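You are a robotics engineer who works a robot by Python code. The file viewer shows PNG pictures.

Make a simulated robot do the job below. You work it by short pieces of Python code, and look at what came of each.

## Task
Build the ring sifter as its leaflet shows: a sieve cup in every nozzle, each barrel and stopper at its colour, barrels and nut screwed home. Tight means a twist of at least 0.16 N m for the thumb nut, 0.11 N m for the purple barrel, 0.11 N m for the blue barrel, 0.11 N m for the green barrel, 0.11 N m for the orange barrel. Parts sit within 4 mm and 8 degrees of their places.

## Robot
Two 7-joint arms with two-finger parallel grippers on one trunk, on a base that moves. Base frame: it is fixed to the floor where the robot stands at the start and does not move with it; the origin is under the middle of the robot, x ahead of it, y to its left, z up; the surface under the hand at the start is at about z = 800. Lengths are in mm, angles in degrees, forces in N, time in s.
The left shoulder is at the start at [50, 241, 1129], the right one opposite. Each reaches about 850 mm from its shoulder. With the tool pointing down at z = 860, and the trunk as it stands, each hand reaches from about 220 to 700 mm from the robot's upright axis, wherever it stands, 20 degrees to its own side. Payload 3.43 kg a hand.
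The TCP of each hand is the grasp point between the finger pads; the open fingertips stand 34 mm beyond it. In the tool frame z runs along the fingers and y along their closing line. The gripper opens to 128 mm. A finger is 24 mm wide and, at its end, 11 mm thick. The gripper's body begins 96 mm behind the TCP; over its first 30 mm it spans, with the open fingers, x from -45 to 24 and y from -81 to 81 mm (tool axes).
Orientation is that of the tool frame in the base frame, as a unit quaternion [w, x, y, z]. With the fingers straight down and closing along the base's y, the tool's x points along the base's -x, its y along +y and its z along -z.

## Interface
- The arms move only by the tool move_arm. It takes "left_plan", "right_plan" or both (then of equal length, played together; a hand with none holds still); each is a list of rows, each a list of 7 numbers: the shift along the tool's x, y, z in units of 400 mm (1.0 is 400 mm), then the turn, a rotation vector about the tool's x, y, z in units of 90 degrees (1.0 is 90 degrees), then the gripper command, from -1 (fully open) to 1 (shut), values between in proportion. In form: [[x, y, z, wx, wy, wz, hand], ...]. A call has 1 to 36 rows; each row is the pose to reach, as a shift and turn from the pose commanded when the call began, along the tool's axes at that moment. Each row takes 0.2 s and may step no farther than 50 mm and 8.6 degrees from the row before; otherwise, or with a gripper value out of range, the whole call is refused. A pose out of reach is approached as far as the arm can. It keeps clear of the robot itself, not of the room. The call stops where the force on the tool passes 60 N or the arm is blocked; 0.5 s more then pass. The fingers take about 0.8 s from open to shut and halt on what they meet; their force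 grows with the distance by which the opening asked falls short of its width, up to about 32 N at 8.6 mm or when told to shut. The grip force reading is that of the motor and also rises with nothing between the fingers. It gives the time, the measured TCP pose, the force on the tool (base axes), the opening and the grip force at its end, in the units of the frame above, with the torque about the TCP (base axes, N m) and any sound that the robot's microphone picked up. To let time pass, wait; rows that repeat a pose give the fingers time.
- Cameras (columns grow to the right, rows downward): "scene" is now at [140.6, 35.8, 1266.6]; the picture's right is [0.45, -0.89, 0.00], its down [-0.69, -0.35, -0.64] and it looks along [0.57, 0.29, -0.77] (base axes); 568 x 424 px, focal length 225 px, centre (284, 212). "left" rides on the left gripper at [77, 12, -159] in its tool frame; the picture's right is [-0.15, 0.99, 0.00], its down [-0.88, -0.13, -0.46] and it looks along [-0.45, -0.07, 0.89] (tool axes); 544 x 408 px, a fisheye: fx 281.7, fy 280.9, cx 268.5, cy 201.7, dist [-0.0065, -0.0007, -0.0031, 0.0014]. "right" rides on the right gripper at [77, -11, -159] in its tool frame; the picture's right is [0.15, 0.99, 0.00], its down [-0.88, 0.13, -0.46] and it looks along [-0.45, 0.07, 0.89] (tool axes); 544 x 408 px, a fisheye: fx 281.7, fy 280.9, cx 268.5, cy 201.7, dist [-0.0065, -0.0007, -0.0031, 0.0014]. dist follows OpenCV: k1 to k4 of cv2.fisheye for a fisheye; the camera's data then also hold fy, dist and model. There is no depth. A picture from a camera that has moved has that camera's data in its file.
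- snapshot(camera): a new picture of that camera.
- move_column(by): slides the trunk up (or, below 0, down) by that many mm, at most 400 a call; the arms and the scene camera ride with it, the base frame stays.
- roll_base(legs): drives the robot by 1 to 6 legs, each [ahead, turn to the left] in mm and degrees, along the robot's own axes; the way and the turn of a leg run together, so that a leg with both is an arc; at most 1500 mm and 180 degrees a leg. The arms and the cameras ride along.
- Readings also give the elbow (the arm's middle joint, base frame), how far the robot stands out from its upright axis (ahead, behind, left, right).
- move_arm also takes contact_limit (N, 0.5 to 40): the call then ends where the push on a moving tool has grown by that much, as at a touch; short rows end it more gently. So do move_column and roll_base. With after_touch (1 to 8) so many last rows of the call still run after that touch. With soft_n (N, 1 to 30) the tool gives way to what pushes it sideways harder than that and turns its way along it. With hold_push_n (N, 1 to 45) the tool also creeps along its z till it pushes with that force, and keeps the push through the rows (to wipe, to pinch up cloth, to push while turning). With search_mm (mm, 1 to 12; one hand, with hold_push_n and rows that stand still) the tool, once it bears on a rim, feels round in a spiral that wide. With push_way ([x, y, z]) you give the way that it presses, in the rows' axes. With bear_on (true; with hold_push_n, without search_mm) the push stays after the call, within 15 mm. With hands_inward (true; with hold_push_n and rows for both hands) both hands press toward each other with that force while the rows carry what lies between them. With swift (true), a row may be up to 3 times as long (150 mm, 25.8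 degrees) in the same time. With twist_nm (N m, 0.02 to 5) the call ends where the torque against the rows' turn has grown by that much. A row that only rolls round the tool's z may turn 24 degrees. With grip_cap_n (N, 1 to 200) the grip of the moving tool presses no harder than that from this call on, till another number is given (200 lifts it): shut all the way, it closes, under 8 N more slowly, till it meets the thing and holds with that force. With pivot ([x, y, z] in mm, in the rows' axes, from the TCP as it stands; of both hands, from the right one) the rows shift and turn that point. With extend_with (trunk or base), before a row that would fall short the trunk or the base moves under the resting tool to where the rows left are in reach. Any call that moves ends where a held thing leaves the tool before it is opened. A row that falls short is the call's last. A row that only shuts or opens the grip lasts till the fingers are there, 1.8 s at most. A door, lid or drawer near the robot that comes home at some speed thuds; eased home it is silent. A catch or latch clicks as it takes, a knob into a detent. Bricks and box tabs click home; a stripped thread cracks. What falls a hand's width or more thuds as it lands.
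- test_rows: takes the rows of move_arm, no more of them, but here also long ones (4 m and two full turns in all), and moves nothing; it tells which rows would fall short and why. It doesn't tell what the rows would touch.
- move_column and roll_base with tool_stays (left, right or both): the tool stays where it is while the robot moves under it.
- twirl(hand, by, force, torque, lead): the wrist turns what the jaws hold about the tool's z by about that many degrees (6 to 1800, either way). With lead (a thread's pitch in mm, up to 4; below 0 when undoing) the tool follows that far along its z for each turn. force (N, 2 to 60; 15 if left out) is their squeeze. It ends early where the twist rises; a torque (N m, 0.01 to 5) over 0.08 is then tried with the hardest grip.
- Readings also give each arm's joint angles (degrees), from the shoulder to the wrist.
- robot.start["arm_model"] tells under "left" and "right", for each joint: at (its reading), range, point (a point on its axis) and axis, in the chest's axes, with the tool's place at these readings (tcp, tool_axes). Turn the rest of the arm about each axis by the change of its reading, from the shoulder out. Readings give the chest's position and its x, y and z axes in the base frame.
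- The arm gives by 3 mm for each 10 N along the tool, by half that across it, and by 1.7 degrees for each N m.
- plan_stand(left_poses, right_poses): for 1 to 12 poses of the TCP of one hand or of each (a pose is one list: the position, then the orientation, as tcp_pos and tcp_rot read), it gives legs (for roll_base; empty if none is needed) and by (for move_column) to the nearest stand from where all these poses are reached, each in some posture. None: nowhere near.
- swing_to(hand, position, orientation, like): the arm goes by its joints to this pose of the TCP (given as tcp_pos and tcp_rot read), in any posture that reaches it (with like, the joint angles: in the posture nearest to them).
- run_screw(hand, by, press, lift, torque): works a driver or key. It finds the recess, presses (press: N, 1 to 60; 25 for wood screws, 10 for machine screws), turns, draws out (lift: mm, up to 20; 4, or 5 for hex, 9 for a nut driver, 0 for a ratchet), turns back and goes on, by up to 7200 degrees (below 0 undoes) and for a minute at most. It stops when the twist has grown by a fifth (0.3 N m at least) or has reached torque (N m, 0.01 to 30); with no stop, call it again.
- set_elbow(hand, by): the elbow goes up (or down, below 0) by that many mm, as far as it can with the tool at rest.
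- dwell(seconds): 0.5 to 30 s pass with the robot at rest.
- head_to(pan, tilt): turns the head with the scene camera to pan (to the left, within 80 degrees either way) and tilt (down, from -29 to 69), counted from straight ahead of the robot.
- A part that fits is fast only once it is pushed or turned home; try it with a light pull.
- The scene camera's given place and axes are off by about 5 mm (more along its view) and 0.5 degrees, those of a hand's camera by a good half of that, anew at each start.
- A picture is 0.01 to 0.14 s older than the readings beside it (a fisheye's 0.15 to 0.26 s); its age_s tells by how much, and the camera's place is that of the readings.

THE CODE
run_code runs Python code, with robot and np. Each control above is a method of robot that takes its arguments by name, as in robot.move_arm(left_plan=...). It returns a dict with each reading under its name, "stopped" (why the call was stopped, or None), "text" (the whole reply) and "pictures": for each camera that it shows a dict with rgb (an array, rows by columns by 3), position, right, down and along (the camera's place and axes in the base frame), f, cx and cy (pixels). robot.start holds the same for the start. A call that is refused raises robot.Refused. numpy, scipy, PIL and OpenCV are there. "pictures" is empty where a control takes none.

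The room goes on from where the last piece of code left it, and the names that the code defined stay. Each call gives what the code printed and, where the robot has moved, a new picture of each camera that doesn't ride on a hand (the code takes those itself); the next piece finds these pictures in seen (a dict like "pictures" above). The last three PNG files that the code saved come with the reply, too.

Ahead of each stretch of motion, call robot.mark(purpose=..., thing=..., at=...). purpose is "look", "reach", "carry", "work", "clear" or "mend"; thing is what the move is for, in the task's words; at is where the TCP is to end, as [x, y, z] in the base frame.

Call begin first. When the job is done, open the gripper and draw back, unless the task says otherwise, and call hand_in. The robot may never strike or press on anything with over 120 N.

Request:
begin()

```text
The code runs in /workdir/runs/start0.
time_s: 0.0
left_tcp_pos: [339.1, 281.6, 1072.6]
left_tcp_rot: [0.0, 0.0, 1.0, -0.001]
left_contact_force: [0.3, 0.6, 0.5]
left_wrist_torque: [-0.03, 0.0, 0.01]
left_gripper_width: 127.9
left_finger_force: 0.0
left_joint angles: [-12.6, 128.6, 33.8, 119.2, -49.3, 85.1, -136.6]
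left_elbow: [109.9, 476.2, 1322.7]
right_tcp_pos: [369.9, -39.9, 1107.1]
right_tcp_rot: [0.0, 0.0, 1.0, 0.0]
right_contact_force: [-0.3, -0.5, -0.7]
right_wrist_torque: [-0.01, 0.02, -0.02]
right_gripper_width: 128.2
right_finger_force: 0.0
right_joint angles: [116.8, 19.2, -81.5, 96.6, 117.8, -103.2, 82.6]
right_elbow: [318.2, -323.3, 1267.6]
trunk travel left (down, up): [-300.0, 101.0]
robot x, y, heading: [0.0, 0.2, -0.2]
stands out: [416.0, 280.0, 551.0, 382.0]
chest position: [-1.1, 1.0, 1128.1]
chest axes: [[1.0, 0.0, 0.0], [0.0, 1.0, 0.0], [0.0, 0.0, 1.0]]
head pan, tilt: [26.9, 50.2]
at 0 s; pictures: scene
```

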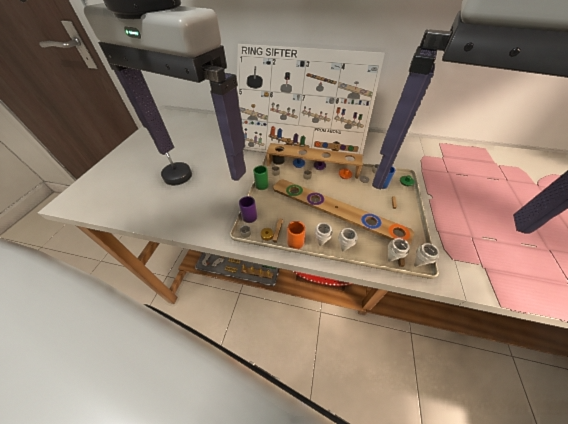

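```python
import os, json, cv2
from PIL import Image
print(os.getcwd())
print({k:(v if k not in('pictures',) else list(v.keys())) for k,v in robot.start.items() if k!='text'})
def save(p,name,scale=2,crop=None):
    im=p['rgb']
    if crop: im=im[crop[1]:crop[3],crop[0]:crop[2]]
    im=cv2.resize(im,None,fx=scale,fy=scale,interpolation=cv2.INTER_CUBIC)
    Image.fromarray(im).save(name)
P={}
for c in ['scene','left','right']:
    r=robot.snapshot(camera=c)
    P[c+'0']=r['pictures'][c]
    print({k:v for k,v in r['pictures'][c].items() if k!='rgb'})
save(P['scene0'],'s.png',4,(130,30,470,300))
save(P['left0'],'l.png',2)
save(P['right0'],'r.png',2)
```

```text
/workdir/runs/start0
{'stopped': None, 'time_s': 0.0, 'left_tcp_pos': [339.1, 281.6, 1072.6], 'left_tcp_rot': [0.0, 0.0, 1.0, -0.001], 'left_contact_force': [0.3, 0.6, 0.5], 'left_wrist_torque': [-0.03, 0.0, 0.01], 'left_gripper_width': 127.9, 'left_finger_force': 0.0, 'left_joint angles': [-12.6, 128.6, 33.8, 119.2, -49.3, 85.1, -136.6], 'left_elbow': [109.9, 476.2, 1322.7], 'right_tcp_pos': [369.9, -39.9, 1107.1], 'right_tcp_rot': [0.0, 0.0, 1.0, 0.0], 'right_contact_force': [-0.3, -0.5, -0.7], 'right_wrist_torque': [-0.01, 0.02, -0.02], 'right_gripper_width': 128.2, 'right_finger_force': 0.0, 'right_joint angles': [116.8, 19.2, -81.5, 96.6, 117.8, -103.2, 82.6], 'right_elbow': [318.2, -323.3, 1267.6], 'trunk travel left (down, up)': [-300.0, 101.0], 'robot x, y, heading': [0.0, 0.2, -0.2], 'stands out': [416.0, 280.0, 551.0, 382.0], 'chest position': [-1.1, 1.0, 1128.1], 'chest axes': [[1.0, 0.0, 0.0], [0.0, 1.0, 0.0], [0.0, 0.0, 1.0]], 'head pan, tilt': [26.9, 50.2], 'pictures': ['scene', 'right', 'left'], 'arm_model': {'left': {'at': [-12.63, 128.57, 33.84, 119.21, -49.3, 85.15, -136.6], 'range': [[-66.0, 170.0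], [-23.0, 147.0], [-147.0, 147.0], [2.0, 144.0], [-164.0, 164.0], [-115.0, 115.0], [-172.0, 172.0]], 'point': [[50.0, 176.8, 0.0], [50.0, 241.2, 0.0], [62.7, 313.9, 56.6], [110.4, 476.6, 193.4], [191.1, 421.1, 198.3], [338.8, 281.5, 181.1], [338.8, 281.5, 126.1]], 'axis': [[0.0, -1.0, 0.0], [0.9758, 0.0, -0.2186], [-0.1363, -0.7819, -0.6083], [0.4015, 0.5178, -0.7555], [-0.724, 0.6846, 0.0845], [0.6871, 0.7266, 0.0], [-0.0001, 0.0001, 1.0]], 'slides': [False, False, False, False, False, False, False], 'tcp': [338.8, 281.4, -54.9], 'tool_axes': [[-1.0, -0.0001, -0.0001], [-0.0001, 1.0, -0.0001], [0.0001, -0.0001, -1.0]]}, 'right': {'at': [116.77, 19.16, -81.48, 96.59, 117.83, -103.17, 82.63], 'range': [[-66.0, 170.0], [-23.0, 147.0], [-147.0, 147.0], [2.0, 144.0], [-164.0, 164.0], [-115.0, 115.0], [-172.0, 172.0]], 'point': [[50.0, -176.7, 0.0], [50.0, -241.1, 0.0], [128.4, -271.7, 39.6], [315.9, -324.2, 137.5], [345.2, -235.9, 168.4], [370.6, -38.9, 214.9], [370.6, -38.9, 159.9]], 'axis': [[0.0, -1.0, 0.0], [0.4504, 0.0, -0.8928], [0.8434, -0.3282, 0.4255], [-0.4889, -0.1399, 0.8611], [0.1249, 0.9657, 0.2278], [0.9917, -0.1283, 0.0], [0.0, 0.0, -1.0]], 'slides': [False, False, False, False, False, False, False], 'tcp': [370.6, -38.9, -21.1], 'tool_axes': [[-1.0, 0.0, 0.0], [0.0, 1.0, 0.0], [0.0, 0.0, -1.0]]}}}
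{'position': array([ 140.6,   35.8, 1266.6]), 'right': array([ 0.4517, -0.8922,  0.    ]), 'down': array([-0.685 , -0.3468, -0.6407]), 'along': array([ 0.5716,  0.2894, -0.7678]), 'f': 224.9, 'cx': 284.0, 'cy': 212.0, 'age_s': 0.043}
{'position': array([ 262. ,  293.7, 1232.9]), 'right': array([1.467e-01, 9.891e-01, 6.000e-04]), 'down': array([ 0.8808, -0.1309,  0.4551]), 'along': array([ 0.4503, -0.0663, -0.8905]), 'f': 281.7, 'cx': 268.5, 'cy': 201.7, 'fy': 280.9, 'dist': array([-0.0065, -0.0007, -0.0031,  0.0014]), 'model': 'fisheye', 'age_s': 0.228}
{'position': array([ 293.4,  -50.7, 1267.5]), 'right': array([-0.1461,  0.9892, -0.0012]), 'down': array([0.8809, 0.1306, 0.4549]), 'along': array([ 0.4501,  0.0655, -0.8905]), 'f': 281.7, 'cx': 268.5, 'cy': 201.7, 'fy': 280.9, 'dist': array([-0.0065, -0.0007, -0.0031,  0.0014]), 'model': 'fisheye', 'age_s': 0.234}
at 0 s; pictures: s.png, l.png, r.png
```

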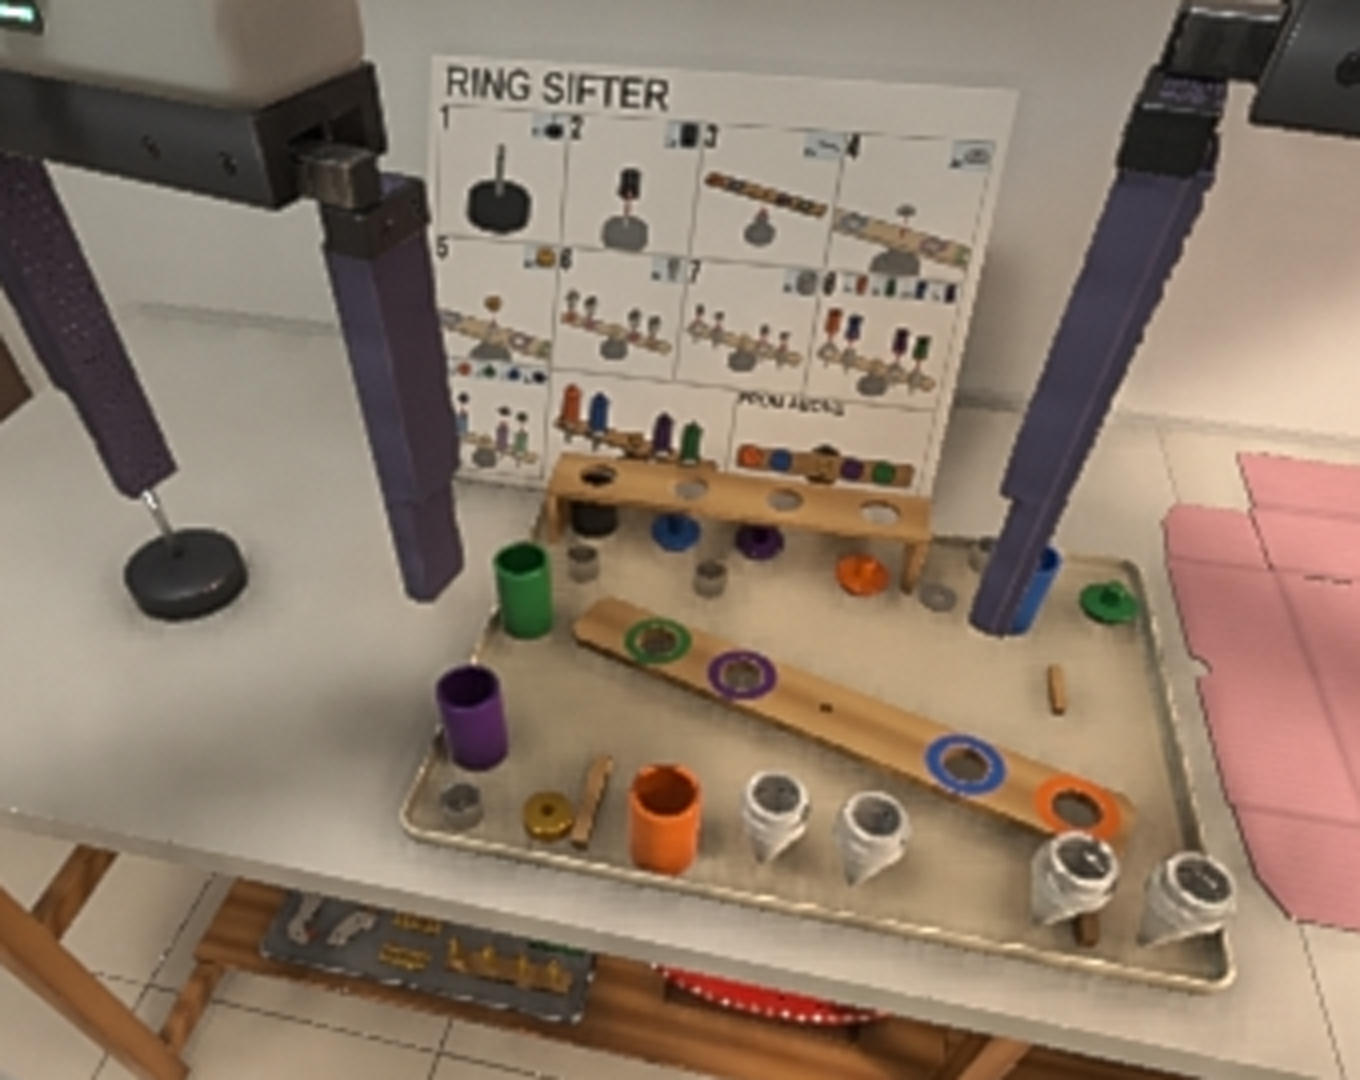

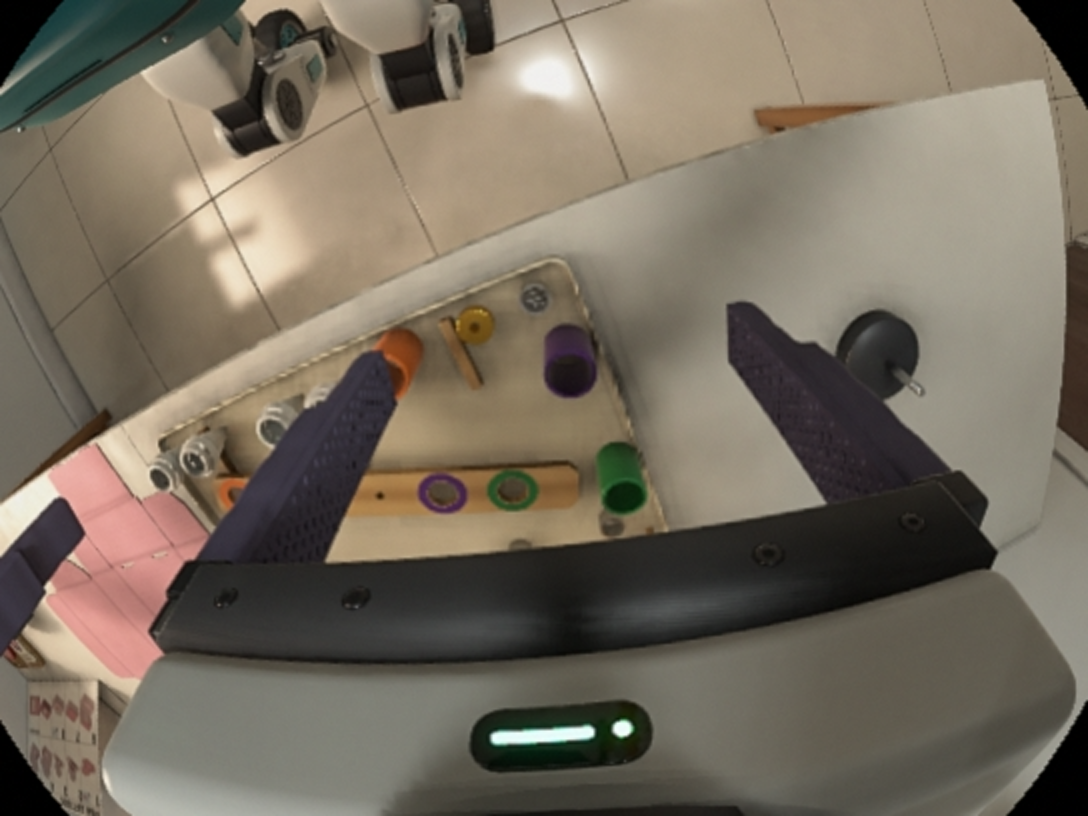

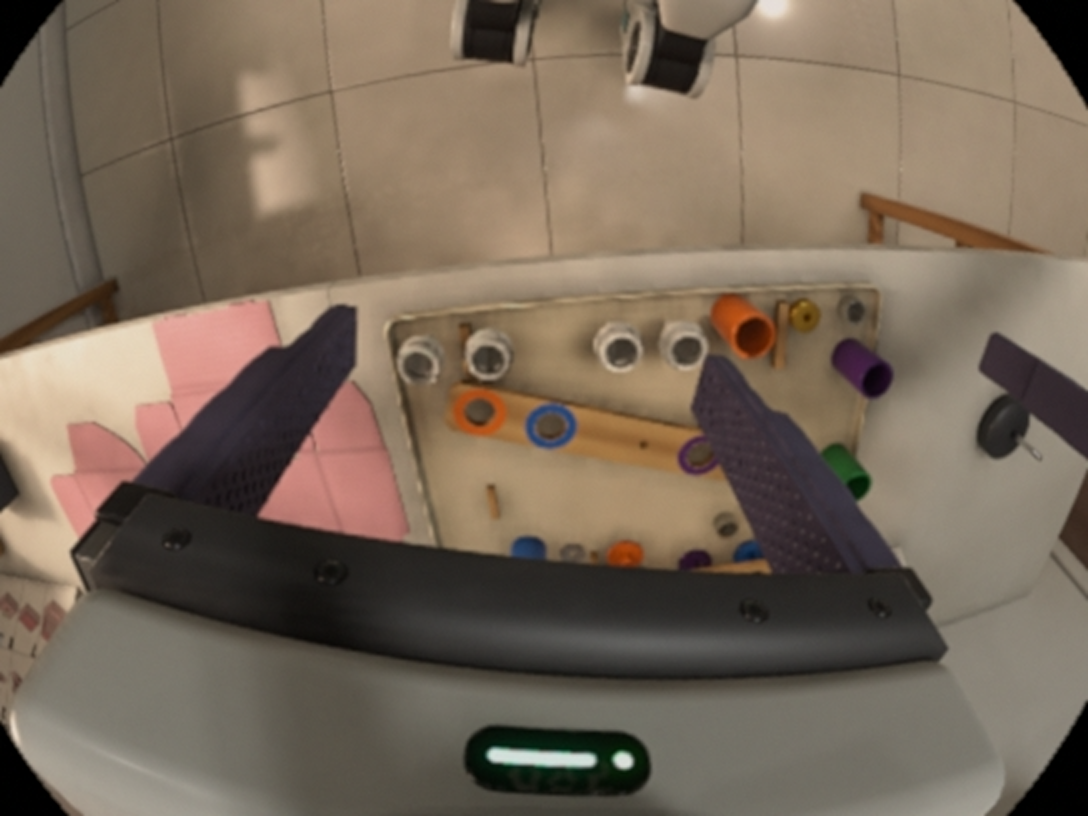

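```python
save(P['scene0'],'s.png',8,(230,40,390,170))
save(P['scene0'],'s2.png',6,(222,135,450,285))
save(P['right0'],'r.png',5,(185,130,460,300))
```

```text
at 0 s; pictures: s.png, s2.png, r.png
```

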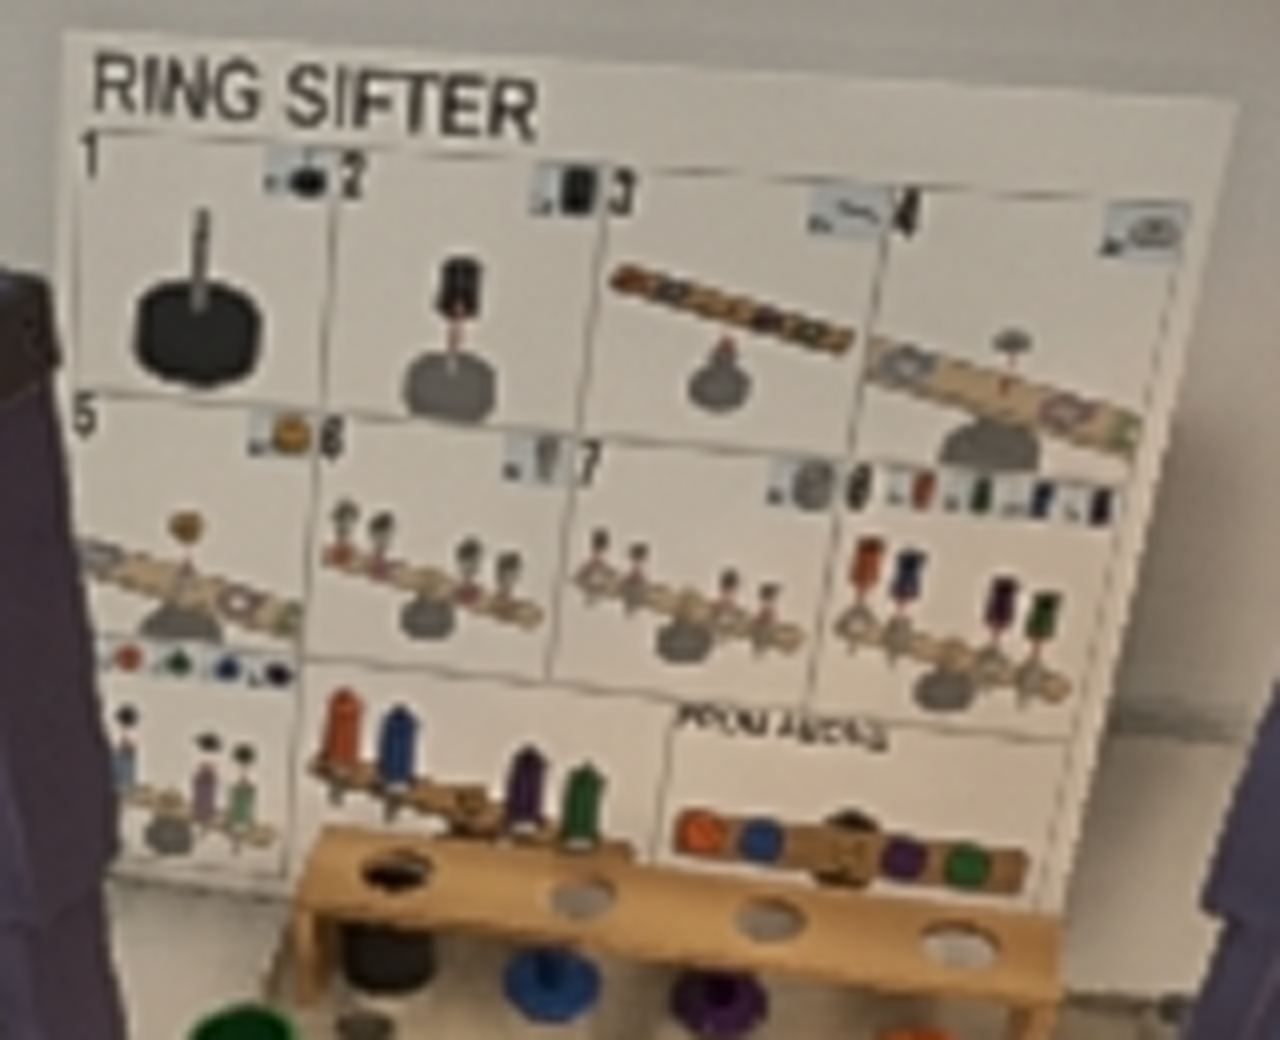

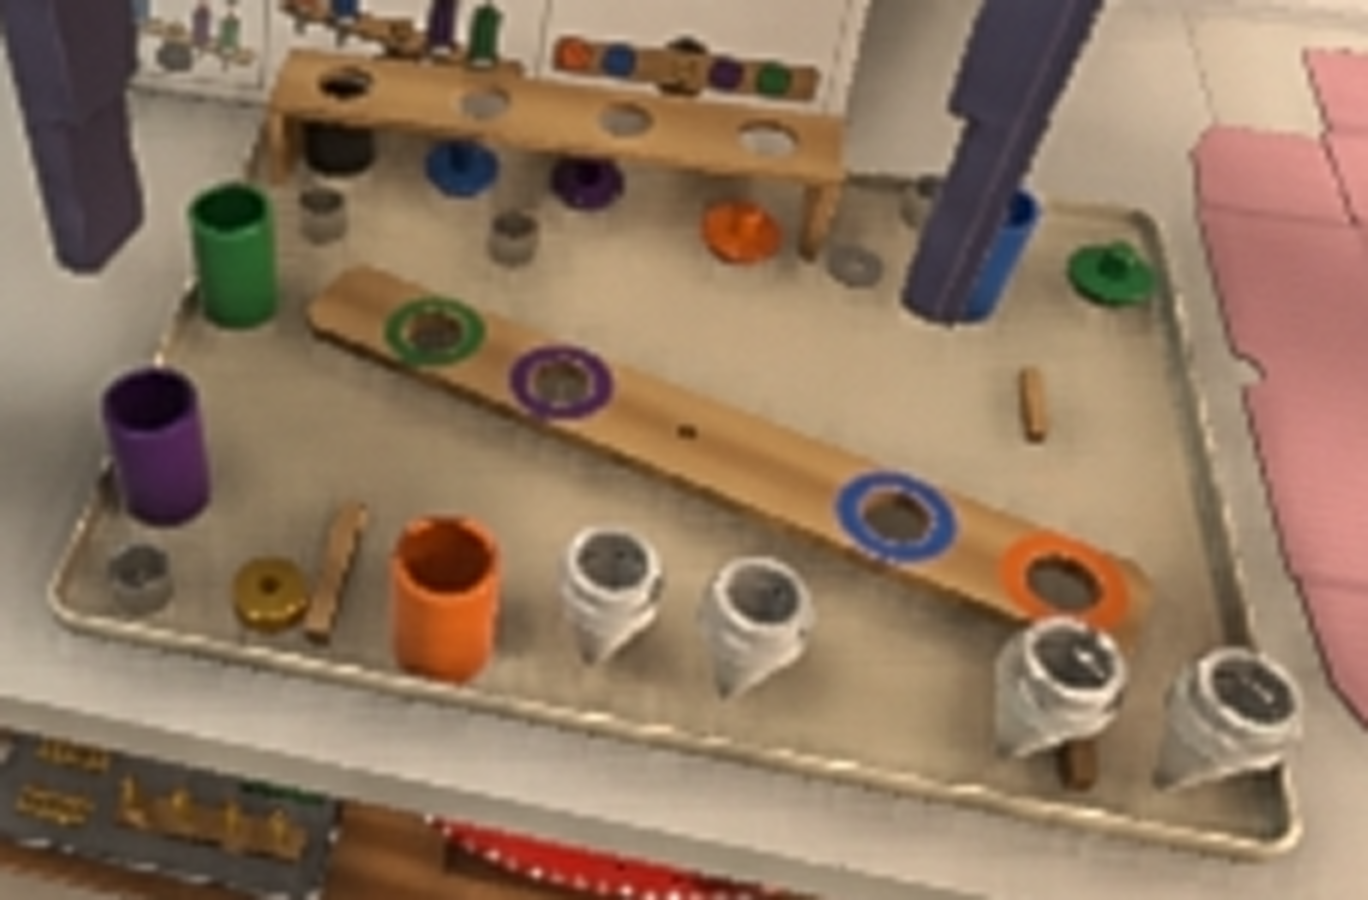

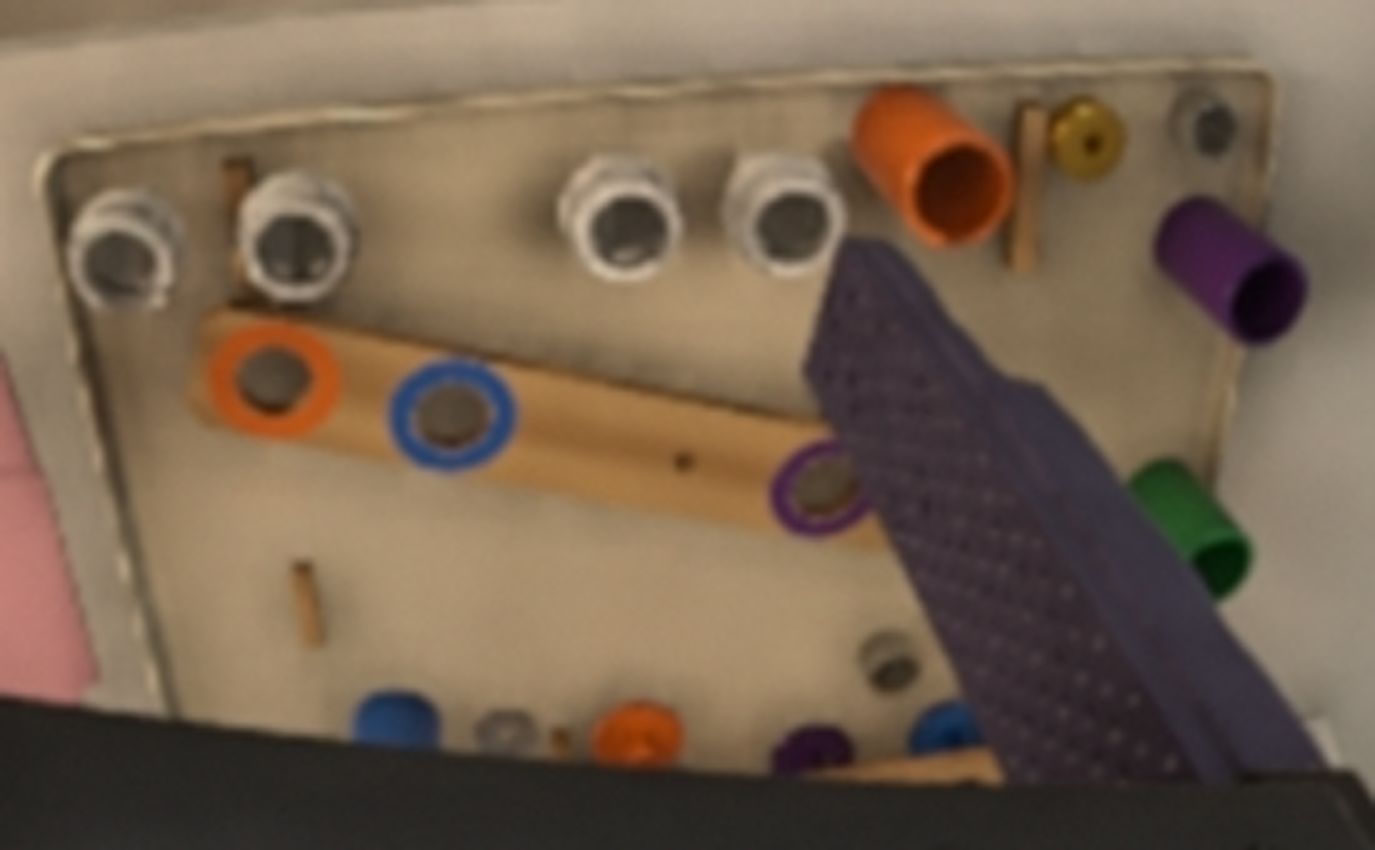

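```python
from scipy.spatial.transform import Rotation as Rot
def ray(p,u,v):
    x=(u-p['cx'])/p['f']; y=(v-p['cy'])/p.get('fy',p['f'])
    if p.get('model')=='fisheye':
        td=np.hypot(x,y); k=p['dist']; t=td
        for _ in range(20):
            t=td/(1+k[0]*t**2+k[1]*t**4+k[2]*t**6+k[3]*t**8)
        s=np.sin(t)/td if td>1e-9 else 1
        d=np.array([x*s,y*s,np.cos(t)])
    else:
        d=np.array([x,y,1.]); d/=np.linalg.norm(d)
    return np.array(p['position'],float), d[0]*np.array(p['right'])+d[1]*np.array(p['down'])+d[2]*np.array(p['along'])
def proj(p,X):
    X=np.atleast_2d(np.array(X,float))-p['position']
    c=np.stack([X@p['right'],X@p['down'],X@p['along']],1)
    if p.get('model')=='fisheye':
        r=np.hypot(c[:,0],c[:,1]); t=np.arctan2(r,c[:,2]); k=p['dist']
        td=t*(1+k[0]*t**2+k[1]*t**4+k[2]*t**6+k[3]*t**8)
        s=td/np.maximum(r,1e-9)
        o=np.stack([p['cx']+p['f']*c[:,0]*s,p['cy']+p['fy']*c[:,1]*s],1)
    else:
        o=np.stack([p['cx']+p['f']*c[:,0]/c[:,2],p['cy']+p['f']*c[:,1]/c[:,2]],1)
    return o
def atz(p,u,v,z):
    o,d=ray(p,u,v); return o+d*(z-o[2])/d[2]
def tri(obs):
    A=np.zeros((3,3));b=np.zeros(3);R=[]
    for p,u,v in obs:
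        o,d=ray(p,u,v); M=np.eye(3)-np.outer(d,d);A+=M;b+=M@o;R.append((o,M))
    X=np.linalg.solve(A,b)
    return X.round(1),[round(float(np.linalg.norm(M@(X-o))),1) for o,M in R]
def Z(u,v,sc,crop): return ((u+.5)/sc-.5+crop[0],(v+.5)/sc-.5+crop[1])
S=lambda u,v:(P['scene0'],)+Z(u,v,6,(222,135))
R_=lambda u,v:(P['right0'],)+Z(u,v,5,(185,130))
L=lambda u,v:(P['left0'],)+Z(u,v,2,(0,0))
R2=lambda u,v:(P['right0'],)+Z(u,v,2,(0,0))
S4=lambda u,v:(P['scene0'],)+Z(u,v,4,(130,30))
for n,o in dict(
 hole=[S(687,431),R_(684,461),L(380,495)],
 orange=[S(1063,583),R_(274,380)],
 blue=[S(896,517),R_(452,415)],
 purple=[S(562,382),R_(824,487),L(442,493)],
 green=[S(435,331),L(513,490)],
 n1=[S(612,562),R_(792,224)],
 n2=[S(760,593),R_(629,230)],
 n3=[S(1073,658),R_(296,248),L(196,460)],
 n4=[S(1251,689),R_(122,263),L(162,476)],
 obar=[S(446,555),R_(960,192)],
 pbar=[S(152,400),R_(1267,299),L(571,376)],
 gbar=[S(232,207),L(625,497)],
 nut=[S(269,586),R_(1093,144),L(475,326)],
 cup=[S(140,568),R_(1214,131),L(537,298)],
 cup2=[S(513,226),R_(893,672)],
 stick1a=[S(356,510),R_(1023,265),L(478,385)],
 stick1b=[S(318,628),R_(1032,108),L(446,322)],
 stick3a=[S(1030,372),R_(313,640)],
 stick3b=[S(1036,432),R_(302,570)],
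 stick2=[S(1079,765),R_(239,168)],
 ostop=[S(745,215),R_(640,750)],
 washer=[S(855,266),R_(507,733)],
 stud=[S4(148,495),L(921,392),R2(1040,457)],
 studb=[S4(177,548),L(897,372),R2(1020,440)],
 ).items(): print(n,*tri(o))
save(P['left0'],'l.png',5,(70,120,345,285))
save(P['left0'],'l2.png',10,(405,145,480,215))
```

```text
hole [559.2  92.8 803.7] [6.1, 2.6, 4.0]
orange [524.9 -66.9 839.4] [0.9, 0.9]
blue [533.3  -3.  833.2] [1.3, 1.3]
purple [565.1 154.8 801.1] [5.6, 2.9, 3.3]
green [572.6 223.8 800. ] [3.8, 3.8]
n1 [429.9  86.1 873.5] [1.7, 1.7]
n2 [438.9  35.3 876.4] [1.4, 1.4]
n3 [472.7 -66.2 850.3] [9.0, 2.8, 6.5]
n4 [ 486.6 -122.7  850.1] [10.1, 3.3, 7.1]
obar [413.2 143.3 862.7] [1.6, 1.6]
pbar [437.  291.9 848.2] [3.6, 3.7, 1.4]
gbar [557.8 324.9 851. ] [3.1, 3.1]
nut [403.6 220.5 802.2] [3.6, 2.2, 2.0]
cup [387.8 273.7 801.2] [3.4, 2.4, 1.8]
cup2 [641.7 209.2 819.7] [3.6, 3.6]
stick1a [459.8 210.6 794.2] [4.9, 2.8, 2.7]
stick1b [398.3 195.4 793.9] [4.4, 3.5, 2.1]
stick3a [647.4 -39.5 827.3] [2.7, 2.7]
stick3b [614.9 -47.9 824.8] [2.0, 2.0]
stick2 [452.  -86.3 832.9] [1.4, 1.4]
ostop [685.7 104.4 832.6] [4.5, 4.5]
washer [696.6  48.6 815.3] [2.7, 2.7]
stud [480.  591.9 869.3] [1.8, 2.4, 3.3]
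studb [483.2 596.  820.3] [2.3, 3.3, 2.6]
at 0 s; pictures: l.png, l2.png
```

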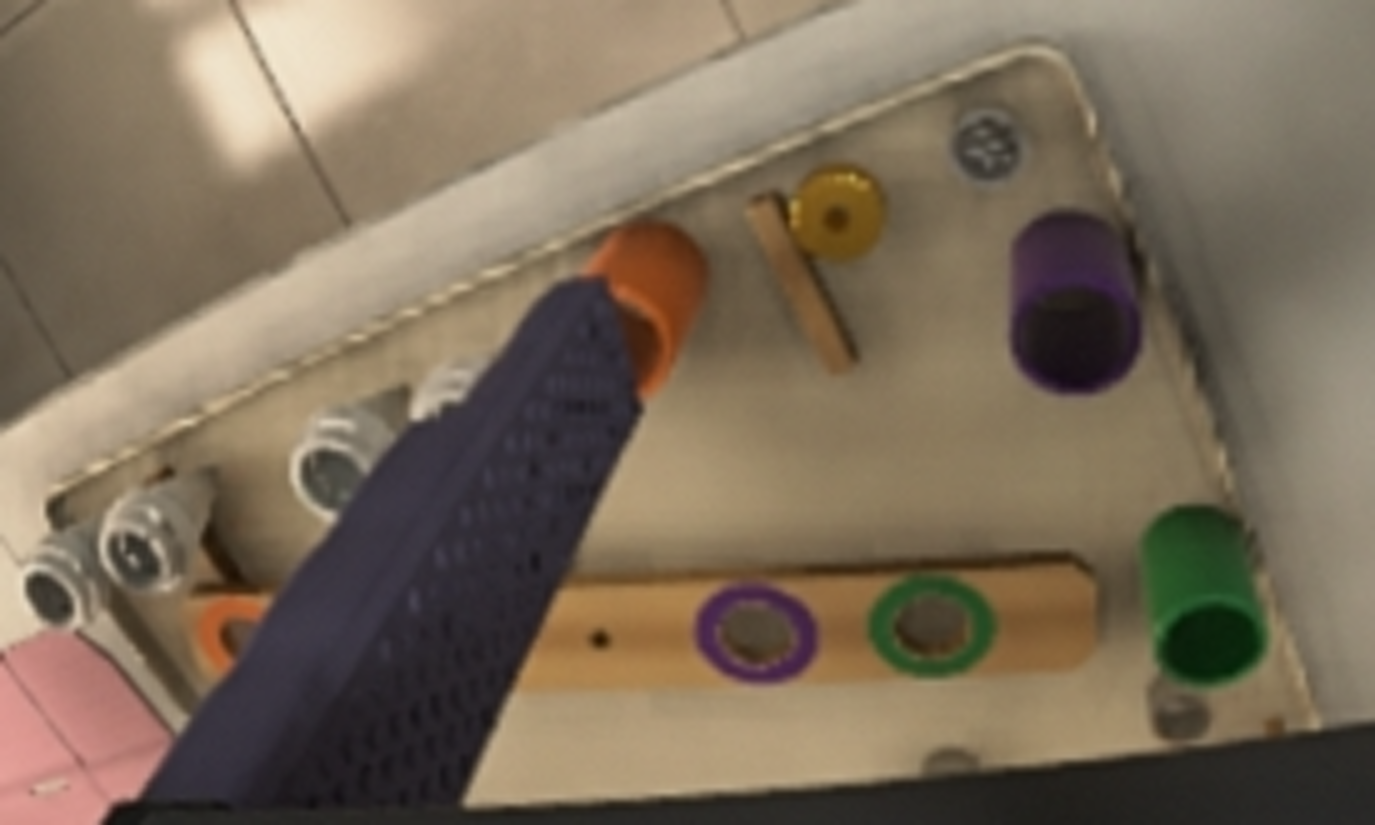

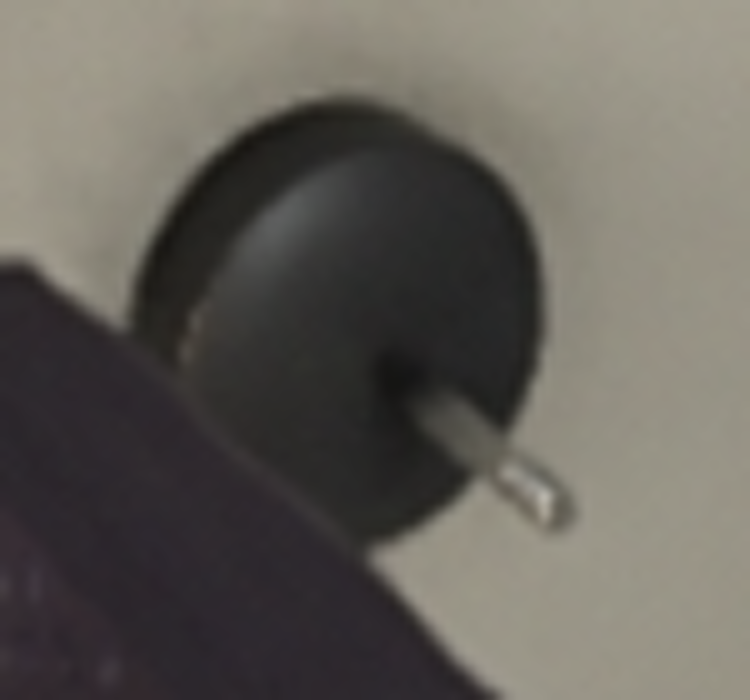

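```python
from scipy.optimize import least_squares
L5=lambda u,v:(P['left0'],)+Z(u,v,5,(70,120))
obs=dict(
 hole=[S(687,431),R_(684,461),L5(600,638)],
 orange=[S(1063,583),R_(274,380)],
 blue=[S(896,517),R_(452,415)],
 purple=[S(562,382),R_(824,487),L5(757,633)],
 green=[S(435,331),L5(932,625)],
 n1=[S(612,562),R_(792,224)],
 n2=[S(760,593),R_(629,230),L5(333,474)],
 n3=[S(1073,658),R_(296,248),L5(137,553)],
 n4=[S(1251,689),R_(122,263),L5(52,597)],
 n3tip=[S(1003,755),L5(214,470)],
 n2tip=[S(728,695),L5(408,390)],
 obar=[S(446,555),R_(960,192)],
 pbar=[S(152,400),R_(1267,299),L5(1076,335)],
 gbar=[S(232,207),L5(1210,641)],
 nut=[S(269,586),R_(1093,144),L5(837,218)],
 cup=[S(140,568),R_(1214,131),L5(987,150)],
 cup2=[S(513,226),R_(893,672)],
 cup3=[S(322,203),L5(1182,722)],
 stick1a=[S(356,510),R_(1023,265),L5(842,368)],
 stick1b=[S(318,628),R_(1032,108),L5(762,205)],
 stick3a=[S(1030,372),R_(313,640)],
 stick3b=[S(1036,432),R_(302,570)],
 stick2=[S(1079,765),R_(239,168)],
 washer=[S(855,266),R_(507,733)],
 legR=[S(810,257),R_(561,733)],
 legL=[S(278,181),L5(1273,720)],
 trayc1=[S(58,612),R_(1266,68),L5(1052,50)],
 trayc2=[S(1290,848),R_(48,156),L5(52,497)],
 stud=[S4(148,495),L(921,391),R2(1040,457)],
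 studb=[S4(177,548),L(892,367),R2(1020,440)],
 )
def adj(p,x):
    q=dict(p); Rm=Rot.from_rotvec(np.radians(x[3:6])).as_matrix()
    q['position']=p['position']+x[:3]
    for k in('right','down','along'): q[k]=Rm@p[k]
    return q
cams=['scene0','left0','right0']; names=list(obs)
ci=lambda p:[i for i,c in enumerate(cams) if P[c] is p][0]
def res(x):
    Q=[adj(P[c],x[6*i:6*i+6]) for i,c in enumerate(cams)]
    r=[]
    for j,n in enumerate(names):
        X=x[18+3*j:21+3*j]
        for p,u,v in obs[n]: r+=list((proj(Q[ci(p)],X)[0]-[u,v])/0.4)
    r+=list(x[:18]/np.array([5,5,5,.5,.5,.5]+[2.5,2.5,2.5,.3,.3,.3]*2))
    return np.array(r)
x0=np.r_[np.zeros(18),np.concatenate([tri(obs[n])[0] for n in names])]
s=least_squares(res,x0,loss='soft_l1')
print(s.x[:18].reshape(3,6).round(2), np.sqrt(np.mean(s.fun**2)))
for j,n in enumerate(names): print(n,s.x[18+3*j:21+3*j].round(1))
Q={c:adj(P[c],s.x[6*i:6*i+6]) for i,c in enumerate(cams)}
for n,(u,v) in dict(corner=(39,212),e1=(130,236),e2=(400,288),e3=(560,322),back1=(160,106),back2=(420,134)).items(): print(n,atz(Q['scene0'],u,v,800).round())
for n,(u,v) in dict(spacer=(340,160),bstop=(462,175),pstop=(588,188),ostop=(741,238),gstop=(1110,280),bbar=(970,305),cup4=(922,212)).items(): print(n,atz(Q['scene0'],*S(u,v)[1:],805).round())
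for z in (840,850,860,870): print(z,[atz(Q['scene0'],*S(u,v)[1:],z).round() for u,v in[(270,108),(838,177),(843,120),(292,52),(345,85),(768,138)]])
```

```text
[[  0.54  -1.69 -11.52   0.68   0.16  -0.26]
 [ -0.63   0.21   2.08  -0.29   0.05   0.17]
 [  0.48   0.19  -0.46  -0.05  -0.08  -0.15]] 0.6346258383594838
hole [559.1  91.9 800.5]
orange [547.3 -70.3 799.5]
blue [553.   -1.6 798.4]
purple [566.3 154.4 796.3]
green [571.  222.7 796.5]
n1 [437.4  90.7 853. ]
n2 [447.4  38.2 853.1]
n3 [470.5 -66.1 850.3]
n4 [ 484.4 -122.2  850.4]
n3tip [470.9 -66.6 781.5]
n2tip [450.8  36.3 778.6]
obar [418.8 148.8 845.6]
pbar [436.8 291.5 844.2]
gbar [558.  324.3 845. ]
nut [403.3 219.3 800.7]
cup [387.2 271.3 801.3]
cup2 [660.6 219.  794.4]
cup3 [628.8 314.3 801.8]
stick1a [459.4 209.3 793.4]
stick1b [397.1 193.8 793.3]
stick3a [685.3 -41.8 780.3]
stick3b [648.3 -50.6 779.3]
stick2 [466.5 -90.3 795.6]
washer [732.2  53.3 774.8]
legR [724.2  76.8 779.7]
legL [646.1 352.6 788.9]
trayc1 [359.9 296.2 788.5]
trayc2 [ 474.1 -164.4  784.7]
stud [483.9 597.8 862.1]
studb [480.7 592.  818.5]
corner [191. 802. 800.]
e1 [246. 515. 800.]
e2 [403. -94. 800.]
e3 [ 467. -367.  800.]
back1 [788. 979. 800.]
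back2 [1035.  -72.  800.]
spacer [659. 320. 805.]
bstop [676. 256. 805.]
pstop [695. 192. 805.]
ostop [691. 109. 805.]
gstop [739. -62. 805.]
bbar [691.  -4. 805.]
cup4 [751.  31. 805.]
840 [array([642., 351., 840.]), array([712.,  74., 840.]), array([759.,  83., 840.]), array([691., 365., 840.]), array([677., 325., 840.]), array([728., 113., 840.])]
850 [array([630., 343., 850.]), array([699.,  73., 850.]), array([744.,  82., 850.]), array([678., 357., 850.]), array([664., 318., 850.]), array([714., 111., 850.])]
860 [array([618., 335., 860.]), array([685.,  72., 860.]), array([729.,  81., 860.]), array([665., 349., 860.]), array([651., 311., 860.]), array([700., 109., 860.])]
870 [array([606., 328., 870.]), array([671.,  71., 870.]), array([714.,  79., 870.]), array([652., 341., 870.]), array([638., 304., 870.]), array([686., 107., 870.])]
at 0 s; pictures: none, as the robot has not moved
```

```python
r=robot.dwell(seconds=1.0); print(r['text'])
for c in ['scene','left','right']:
    P[c+'1']=robot.snapshot(camera=c)['pictures'][c]
    print(c,np.abs(P[c+'1']['rgb'].astype(int)-P[c+'0']['rgb']).mean())
save(P['scene1'],'s2.png',6,(222,135,450,285))
save(P['right1'],'r.png',5,(185,130,460,300))
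```

```text
time_s: 1.0
left_tcp_pos: [339.1, 281.6, 1072.6]
left_tcp_rot: [0.0, 0.0, 1.0, -0.001]
left_contact_force: [0.0, 0.2, 0.4]
left_mean force: [0.17, 0.18, 0.09]
left_wrist_torque: [0.0, 0.0, 0.01]
left_gripper_width: 127.9
left_finger_force: 0.1
left_joint angles: [-12.6, 128.6, 33.8, 119.2, -49.3, 85.1, -136.6]
left_elbow: [109.9, 476.2, 1322.7]
right_tcp_pos: [369.9, -39.9, 1107.1]
right_tcp_rot: [0.0, 0.0, 1.0, 0.0]
right_contact_force: [-0.4, 0.1, 0.3]
right_mean force: [0.15, 0.14, -0.08]
right_wrist_torque: [-0.01, 0.01, -0.01]
right_gripper_width: 128.2
right_finger_force: 0.0
right_joint angles: [116.8, 19.2, -81.5, 96.6, 117.8, -103.2, 82.6]
right_elbow: [318.2, -323.3, 1267.6]
trunk travel left (down, up): [-300.0, 101.0]
robot x, y, heading: [0.0, 0.2, -0.2]
stands out: [416.0, 280.0, 551.0, 382.0]
chest position: [-1.1, 1.0, 1128.1]
chest axes: [[1.0, 0.0, 0.0], [0.0, 1.0, 0.0], [0.0, 0.0, 1.0]]
head pan, tilt: [26.9, 50.2]
scene 0.8578386593143769
left 5.599692726355248
right 9.547014669838523
at 1 s; pictures: scene, s2.png, r.png
```

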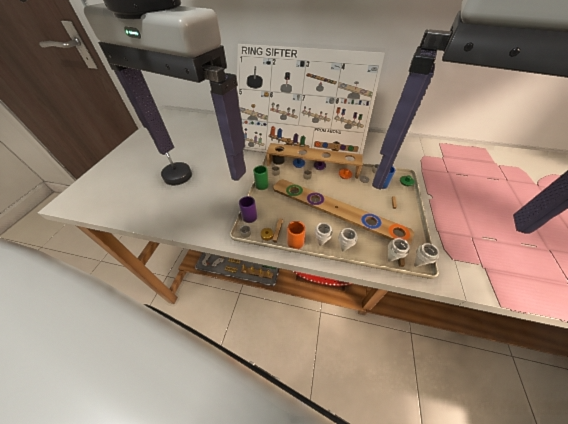

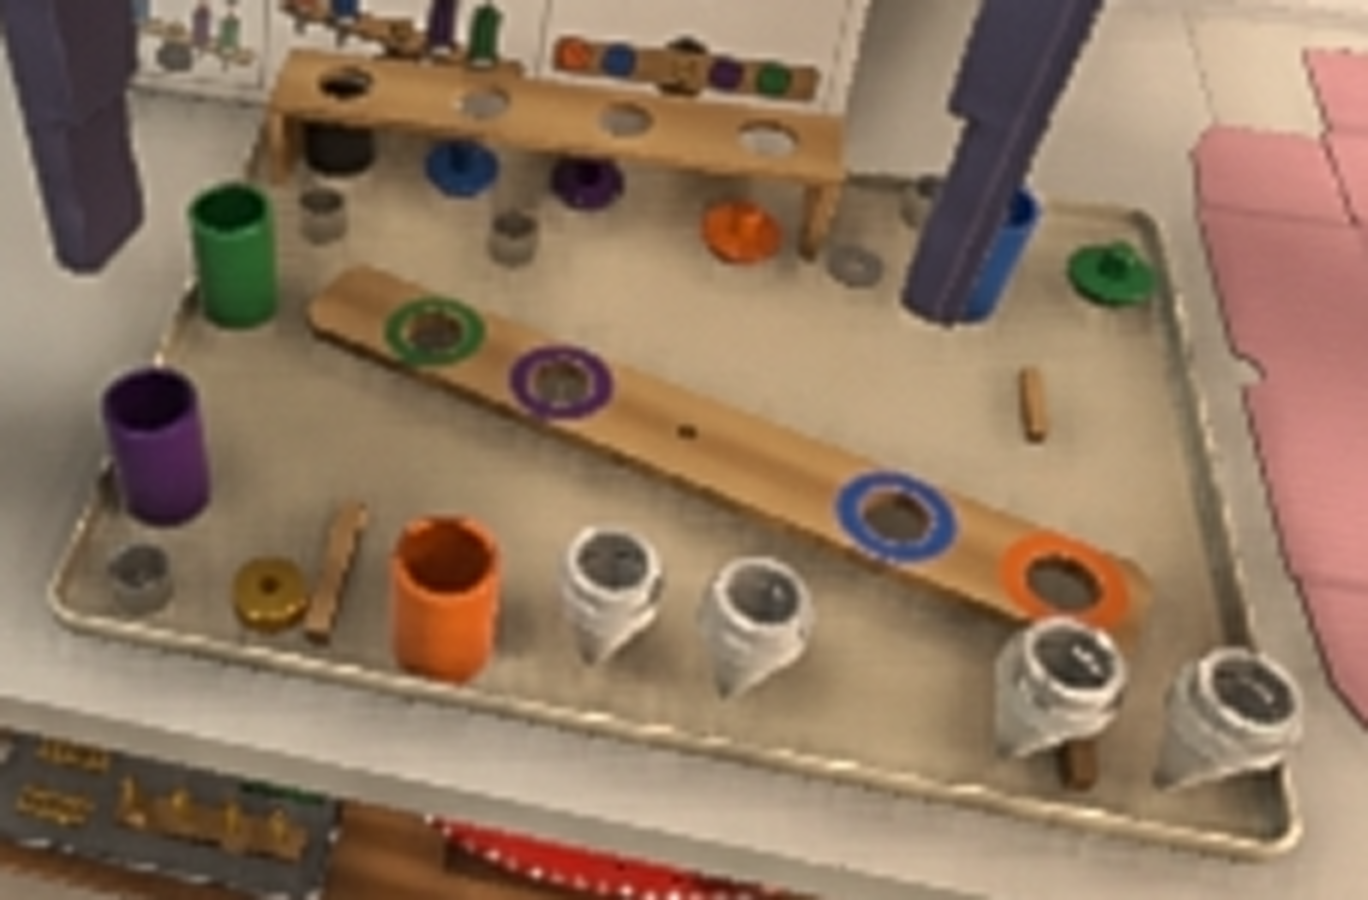

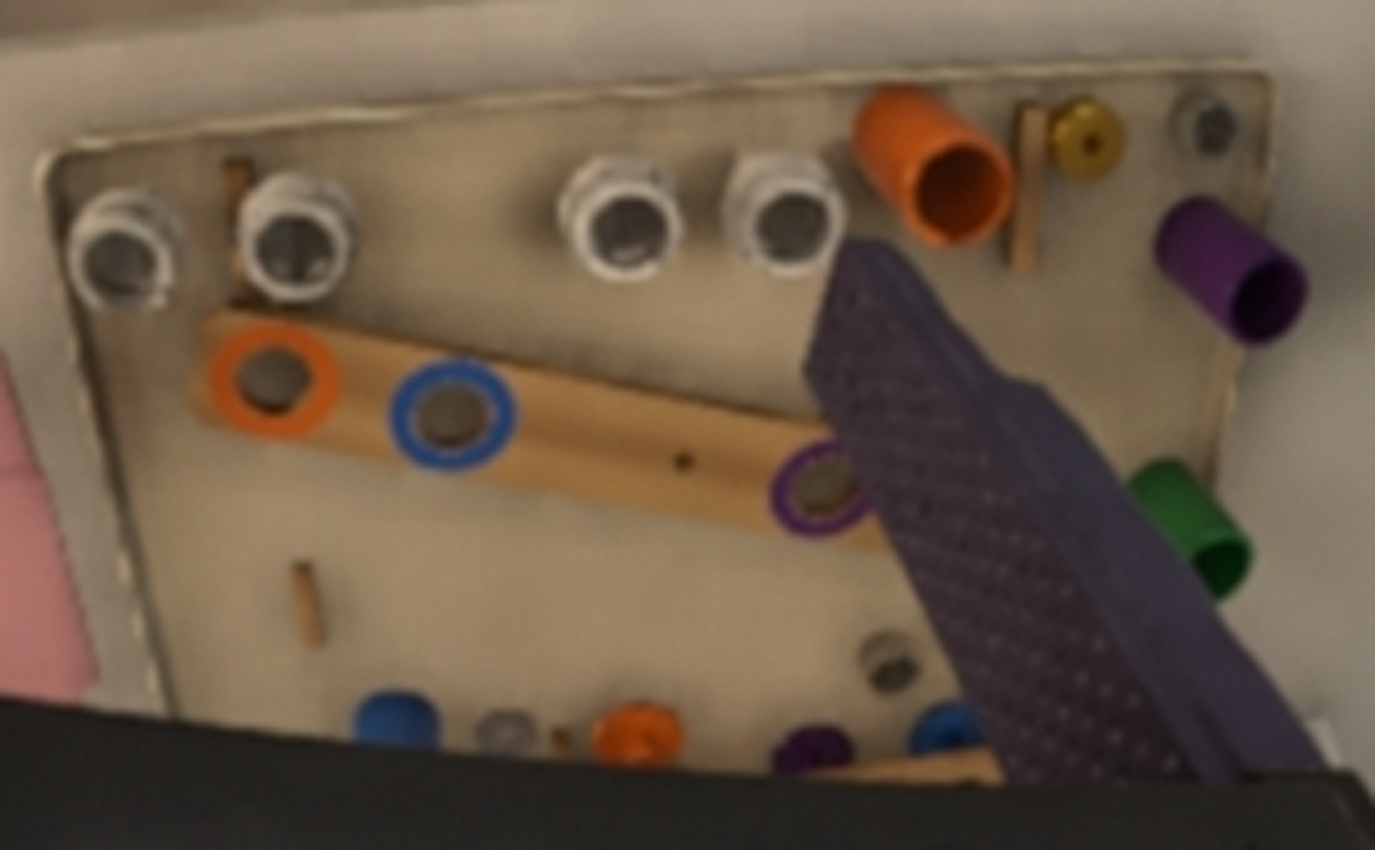

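```python
AM=robot.start['arm_model']
def fk(h,q,full=False):
    m=AM[h]; T=np.eye(4); pts=[]
    for i in range(7):
        p=np.array(m['point'][i]); a=np.array(m['axis'][i]); a=a/np.linalg.norm(a)
        pts.append((T@np.r_[p,1])[:3])
        Rm=Rot.from_rotvec(a*np.radians(q[i]-m['at'][i])).as_matrix()
        E=np.eye(4);E[:3,:3]=Rm;E[:3,3]=p-Rm@p;T=T@E
    pos=(T@np.r_[m['tcp'],1])[:3]; Rm=T[:3,:3]@np.array(m['tool_axes']).T
    return (pos,Rm,pts) if full else (pos,Rm)
for h in('left','right'):
    p,Rm,pts=fk(h,AM[h]['at'],True); print(p,[x.round() for x in pts]); print(np.linalg.norm(pts[1]-pts[3]),np.linalg.norm(pts[3]-pts[5]))
    print(fk(h,[0,0,0,2,0,0,0],True))
print('wheel',tri([L(420,108),R2(660,92)]),tri([L(262,152),R2(488,62)]))
print('wheel',tri([L(440,100),R2(690,97)]),tri([L(300,140),R2(525,65)]))
print('table leg',tri([S4(75,845),L(757,112),R2(863,197)]))
for u,v in[(1040,80),(800,125),(628,180),(438,256),(280,328),(110,428)]: print(atz(P['left0'],*L(u,v)[1:],780).round())
save(P['scene1'],'s.png',2)
```

```text
[338.8 281.4 -54.9] [array([ 50., 177.,   0.]), array([ 50., 241.,   0.]), array([ 63., 314.,  57.]), array([110., 477., 193.]), array([191., 421., 198.]), array([339., 282., 181.]), array([339., 282., 126.])]
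310.5879585560265 300.63575968270976
(array([  68.7609552 ,  241.02434009, -846.28000045]), array([[-9.99391149e-01, -8.19903312e-05,  3.48904574e-02],
       [-8.49505746e-05,  1.00000000e+00, -8.36579173e-05],
       [-3.48904603e-02, -8.65613007e-05, -9.99391149e-01]]), [array([ 50. , 176.8,   0. ]), array([ 50. , 241.2,   0. ]), array([ 50.02477035, 241.22656224, -93.00612174]), array([  70.04393328,  241.16507895, -309.93940488]), array([  53.43642895,  241.19537729, -406.5879428 ]), array([  60.53712711,  241.12620038, -610.42333055]), array([  62.46387263,  241.1213819 , -665.38957136])])
[370.6 -38.9 -21.1] [array([  50., -177.,    0.]), array([  50., -241.,    0.]), array([ 128., -272.,   40.]), array([ 316., -324.,  138.]), array([ 345., -236.,  168.]), array([371., -39., 215.]), array([371., -39., 160.])]
310.6681026433193 300.6309032684431
(array([  68.78694602, -241.01275538, -846.36350813]), array([[-9.99391881e-01, -2.68099775e-05,  3.48692844e-02],
       [-2.78685028e-05,  9.99999999e-01, -2.98709320e-05],
       [-3.48692836e-02, -3.08245217e-05, -9.99391881e-01]]), [array([  50. , -176.7,    0. ]), array([  50. , -241.1,    0. ]), array([  50.04359271, -241.17735287,  -93.01113974]), array([  70.08514795, -241.15457707, -310.02552992]), array([  53.42369716, -241.08553514, -406.63081596]), array([  60.5577949 , -241.00570584, -610.50702418]), array([  62.47560554, -241.00734874, -665.47357764])])
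wheel (array([181.2, 126.3, 352.3]), [0.2, 0.2]) (array([ 181. , -145.2,  360.4]), [2.4, 2.4])
wheel (array([181.2, 165.2, 394.1]), [1.9, 1.9]) (array([176. , -89.5, 323.7]), [4.2, 4.2])
table leg (array([261.5, 423.5, 748.8]), [65.7, 59.3, 123.0])
[193. 831. 780.]
[266. 513. 780.]
[304. 360. 780.]
[344. 199. 780.]
[379.  39. 780.]
[ 449. -239.  780.]
at 1 s; pictures: s.png
```

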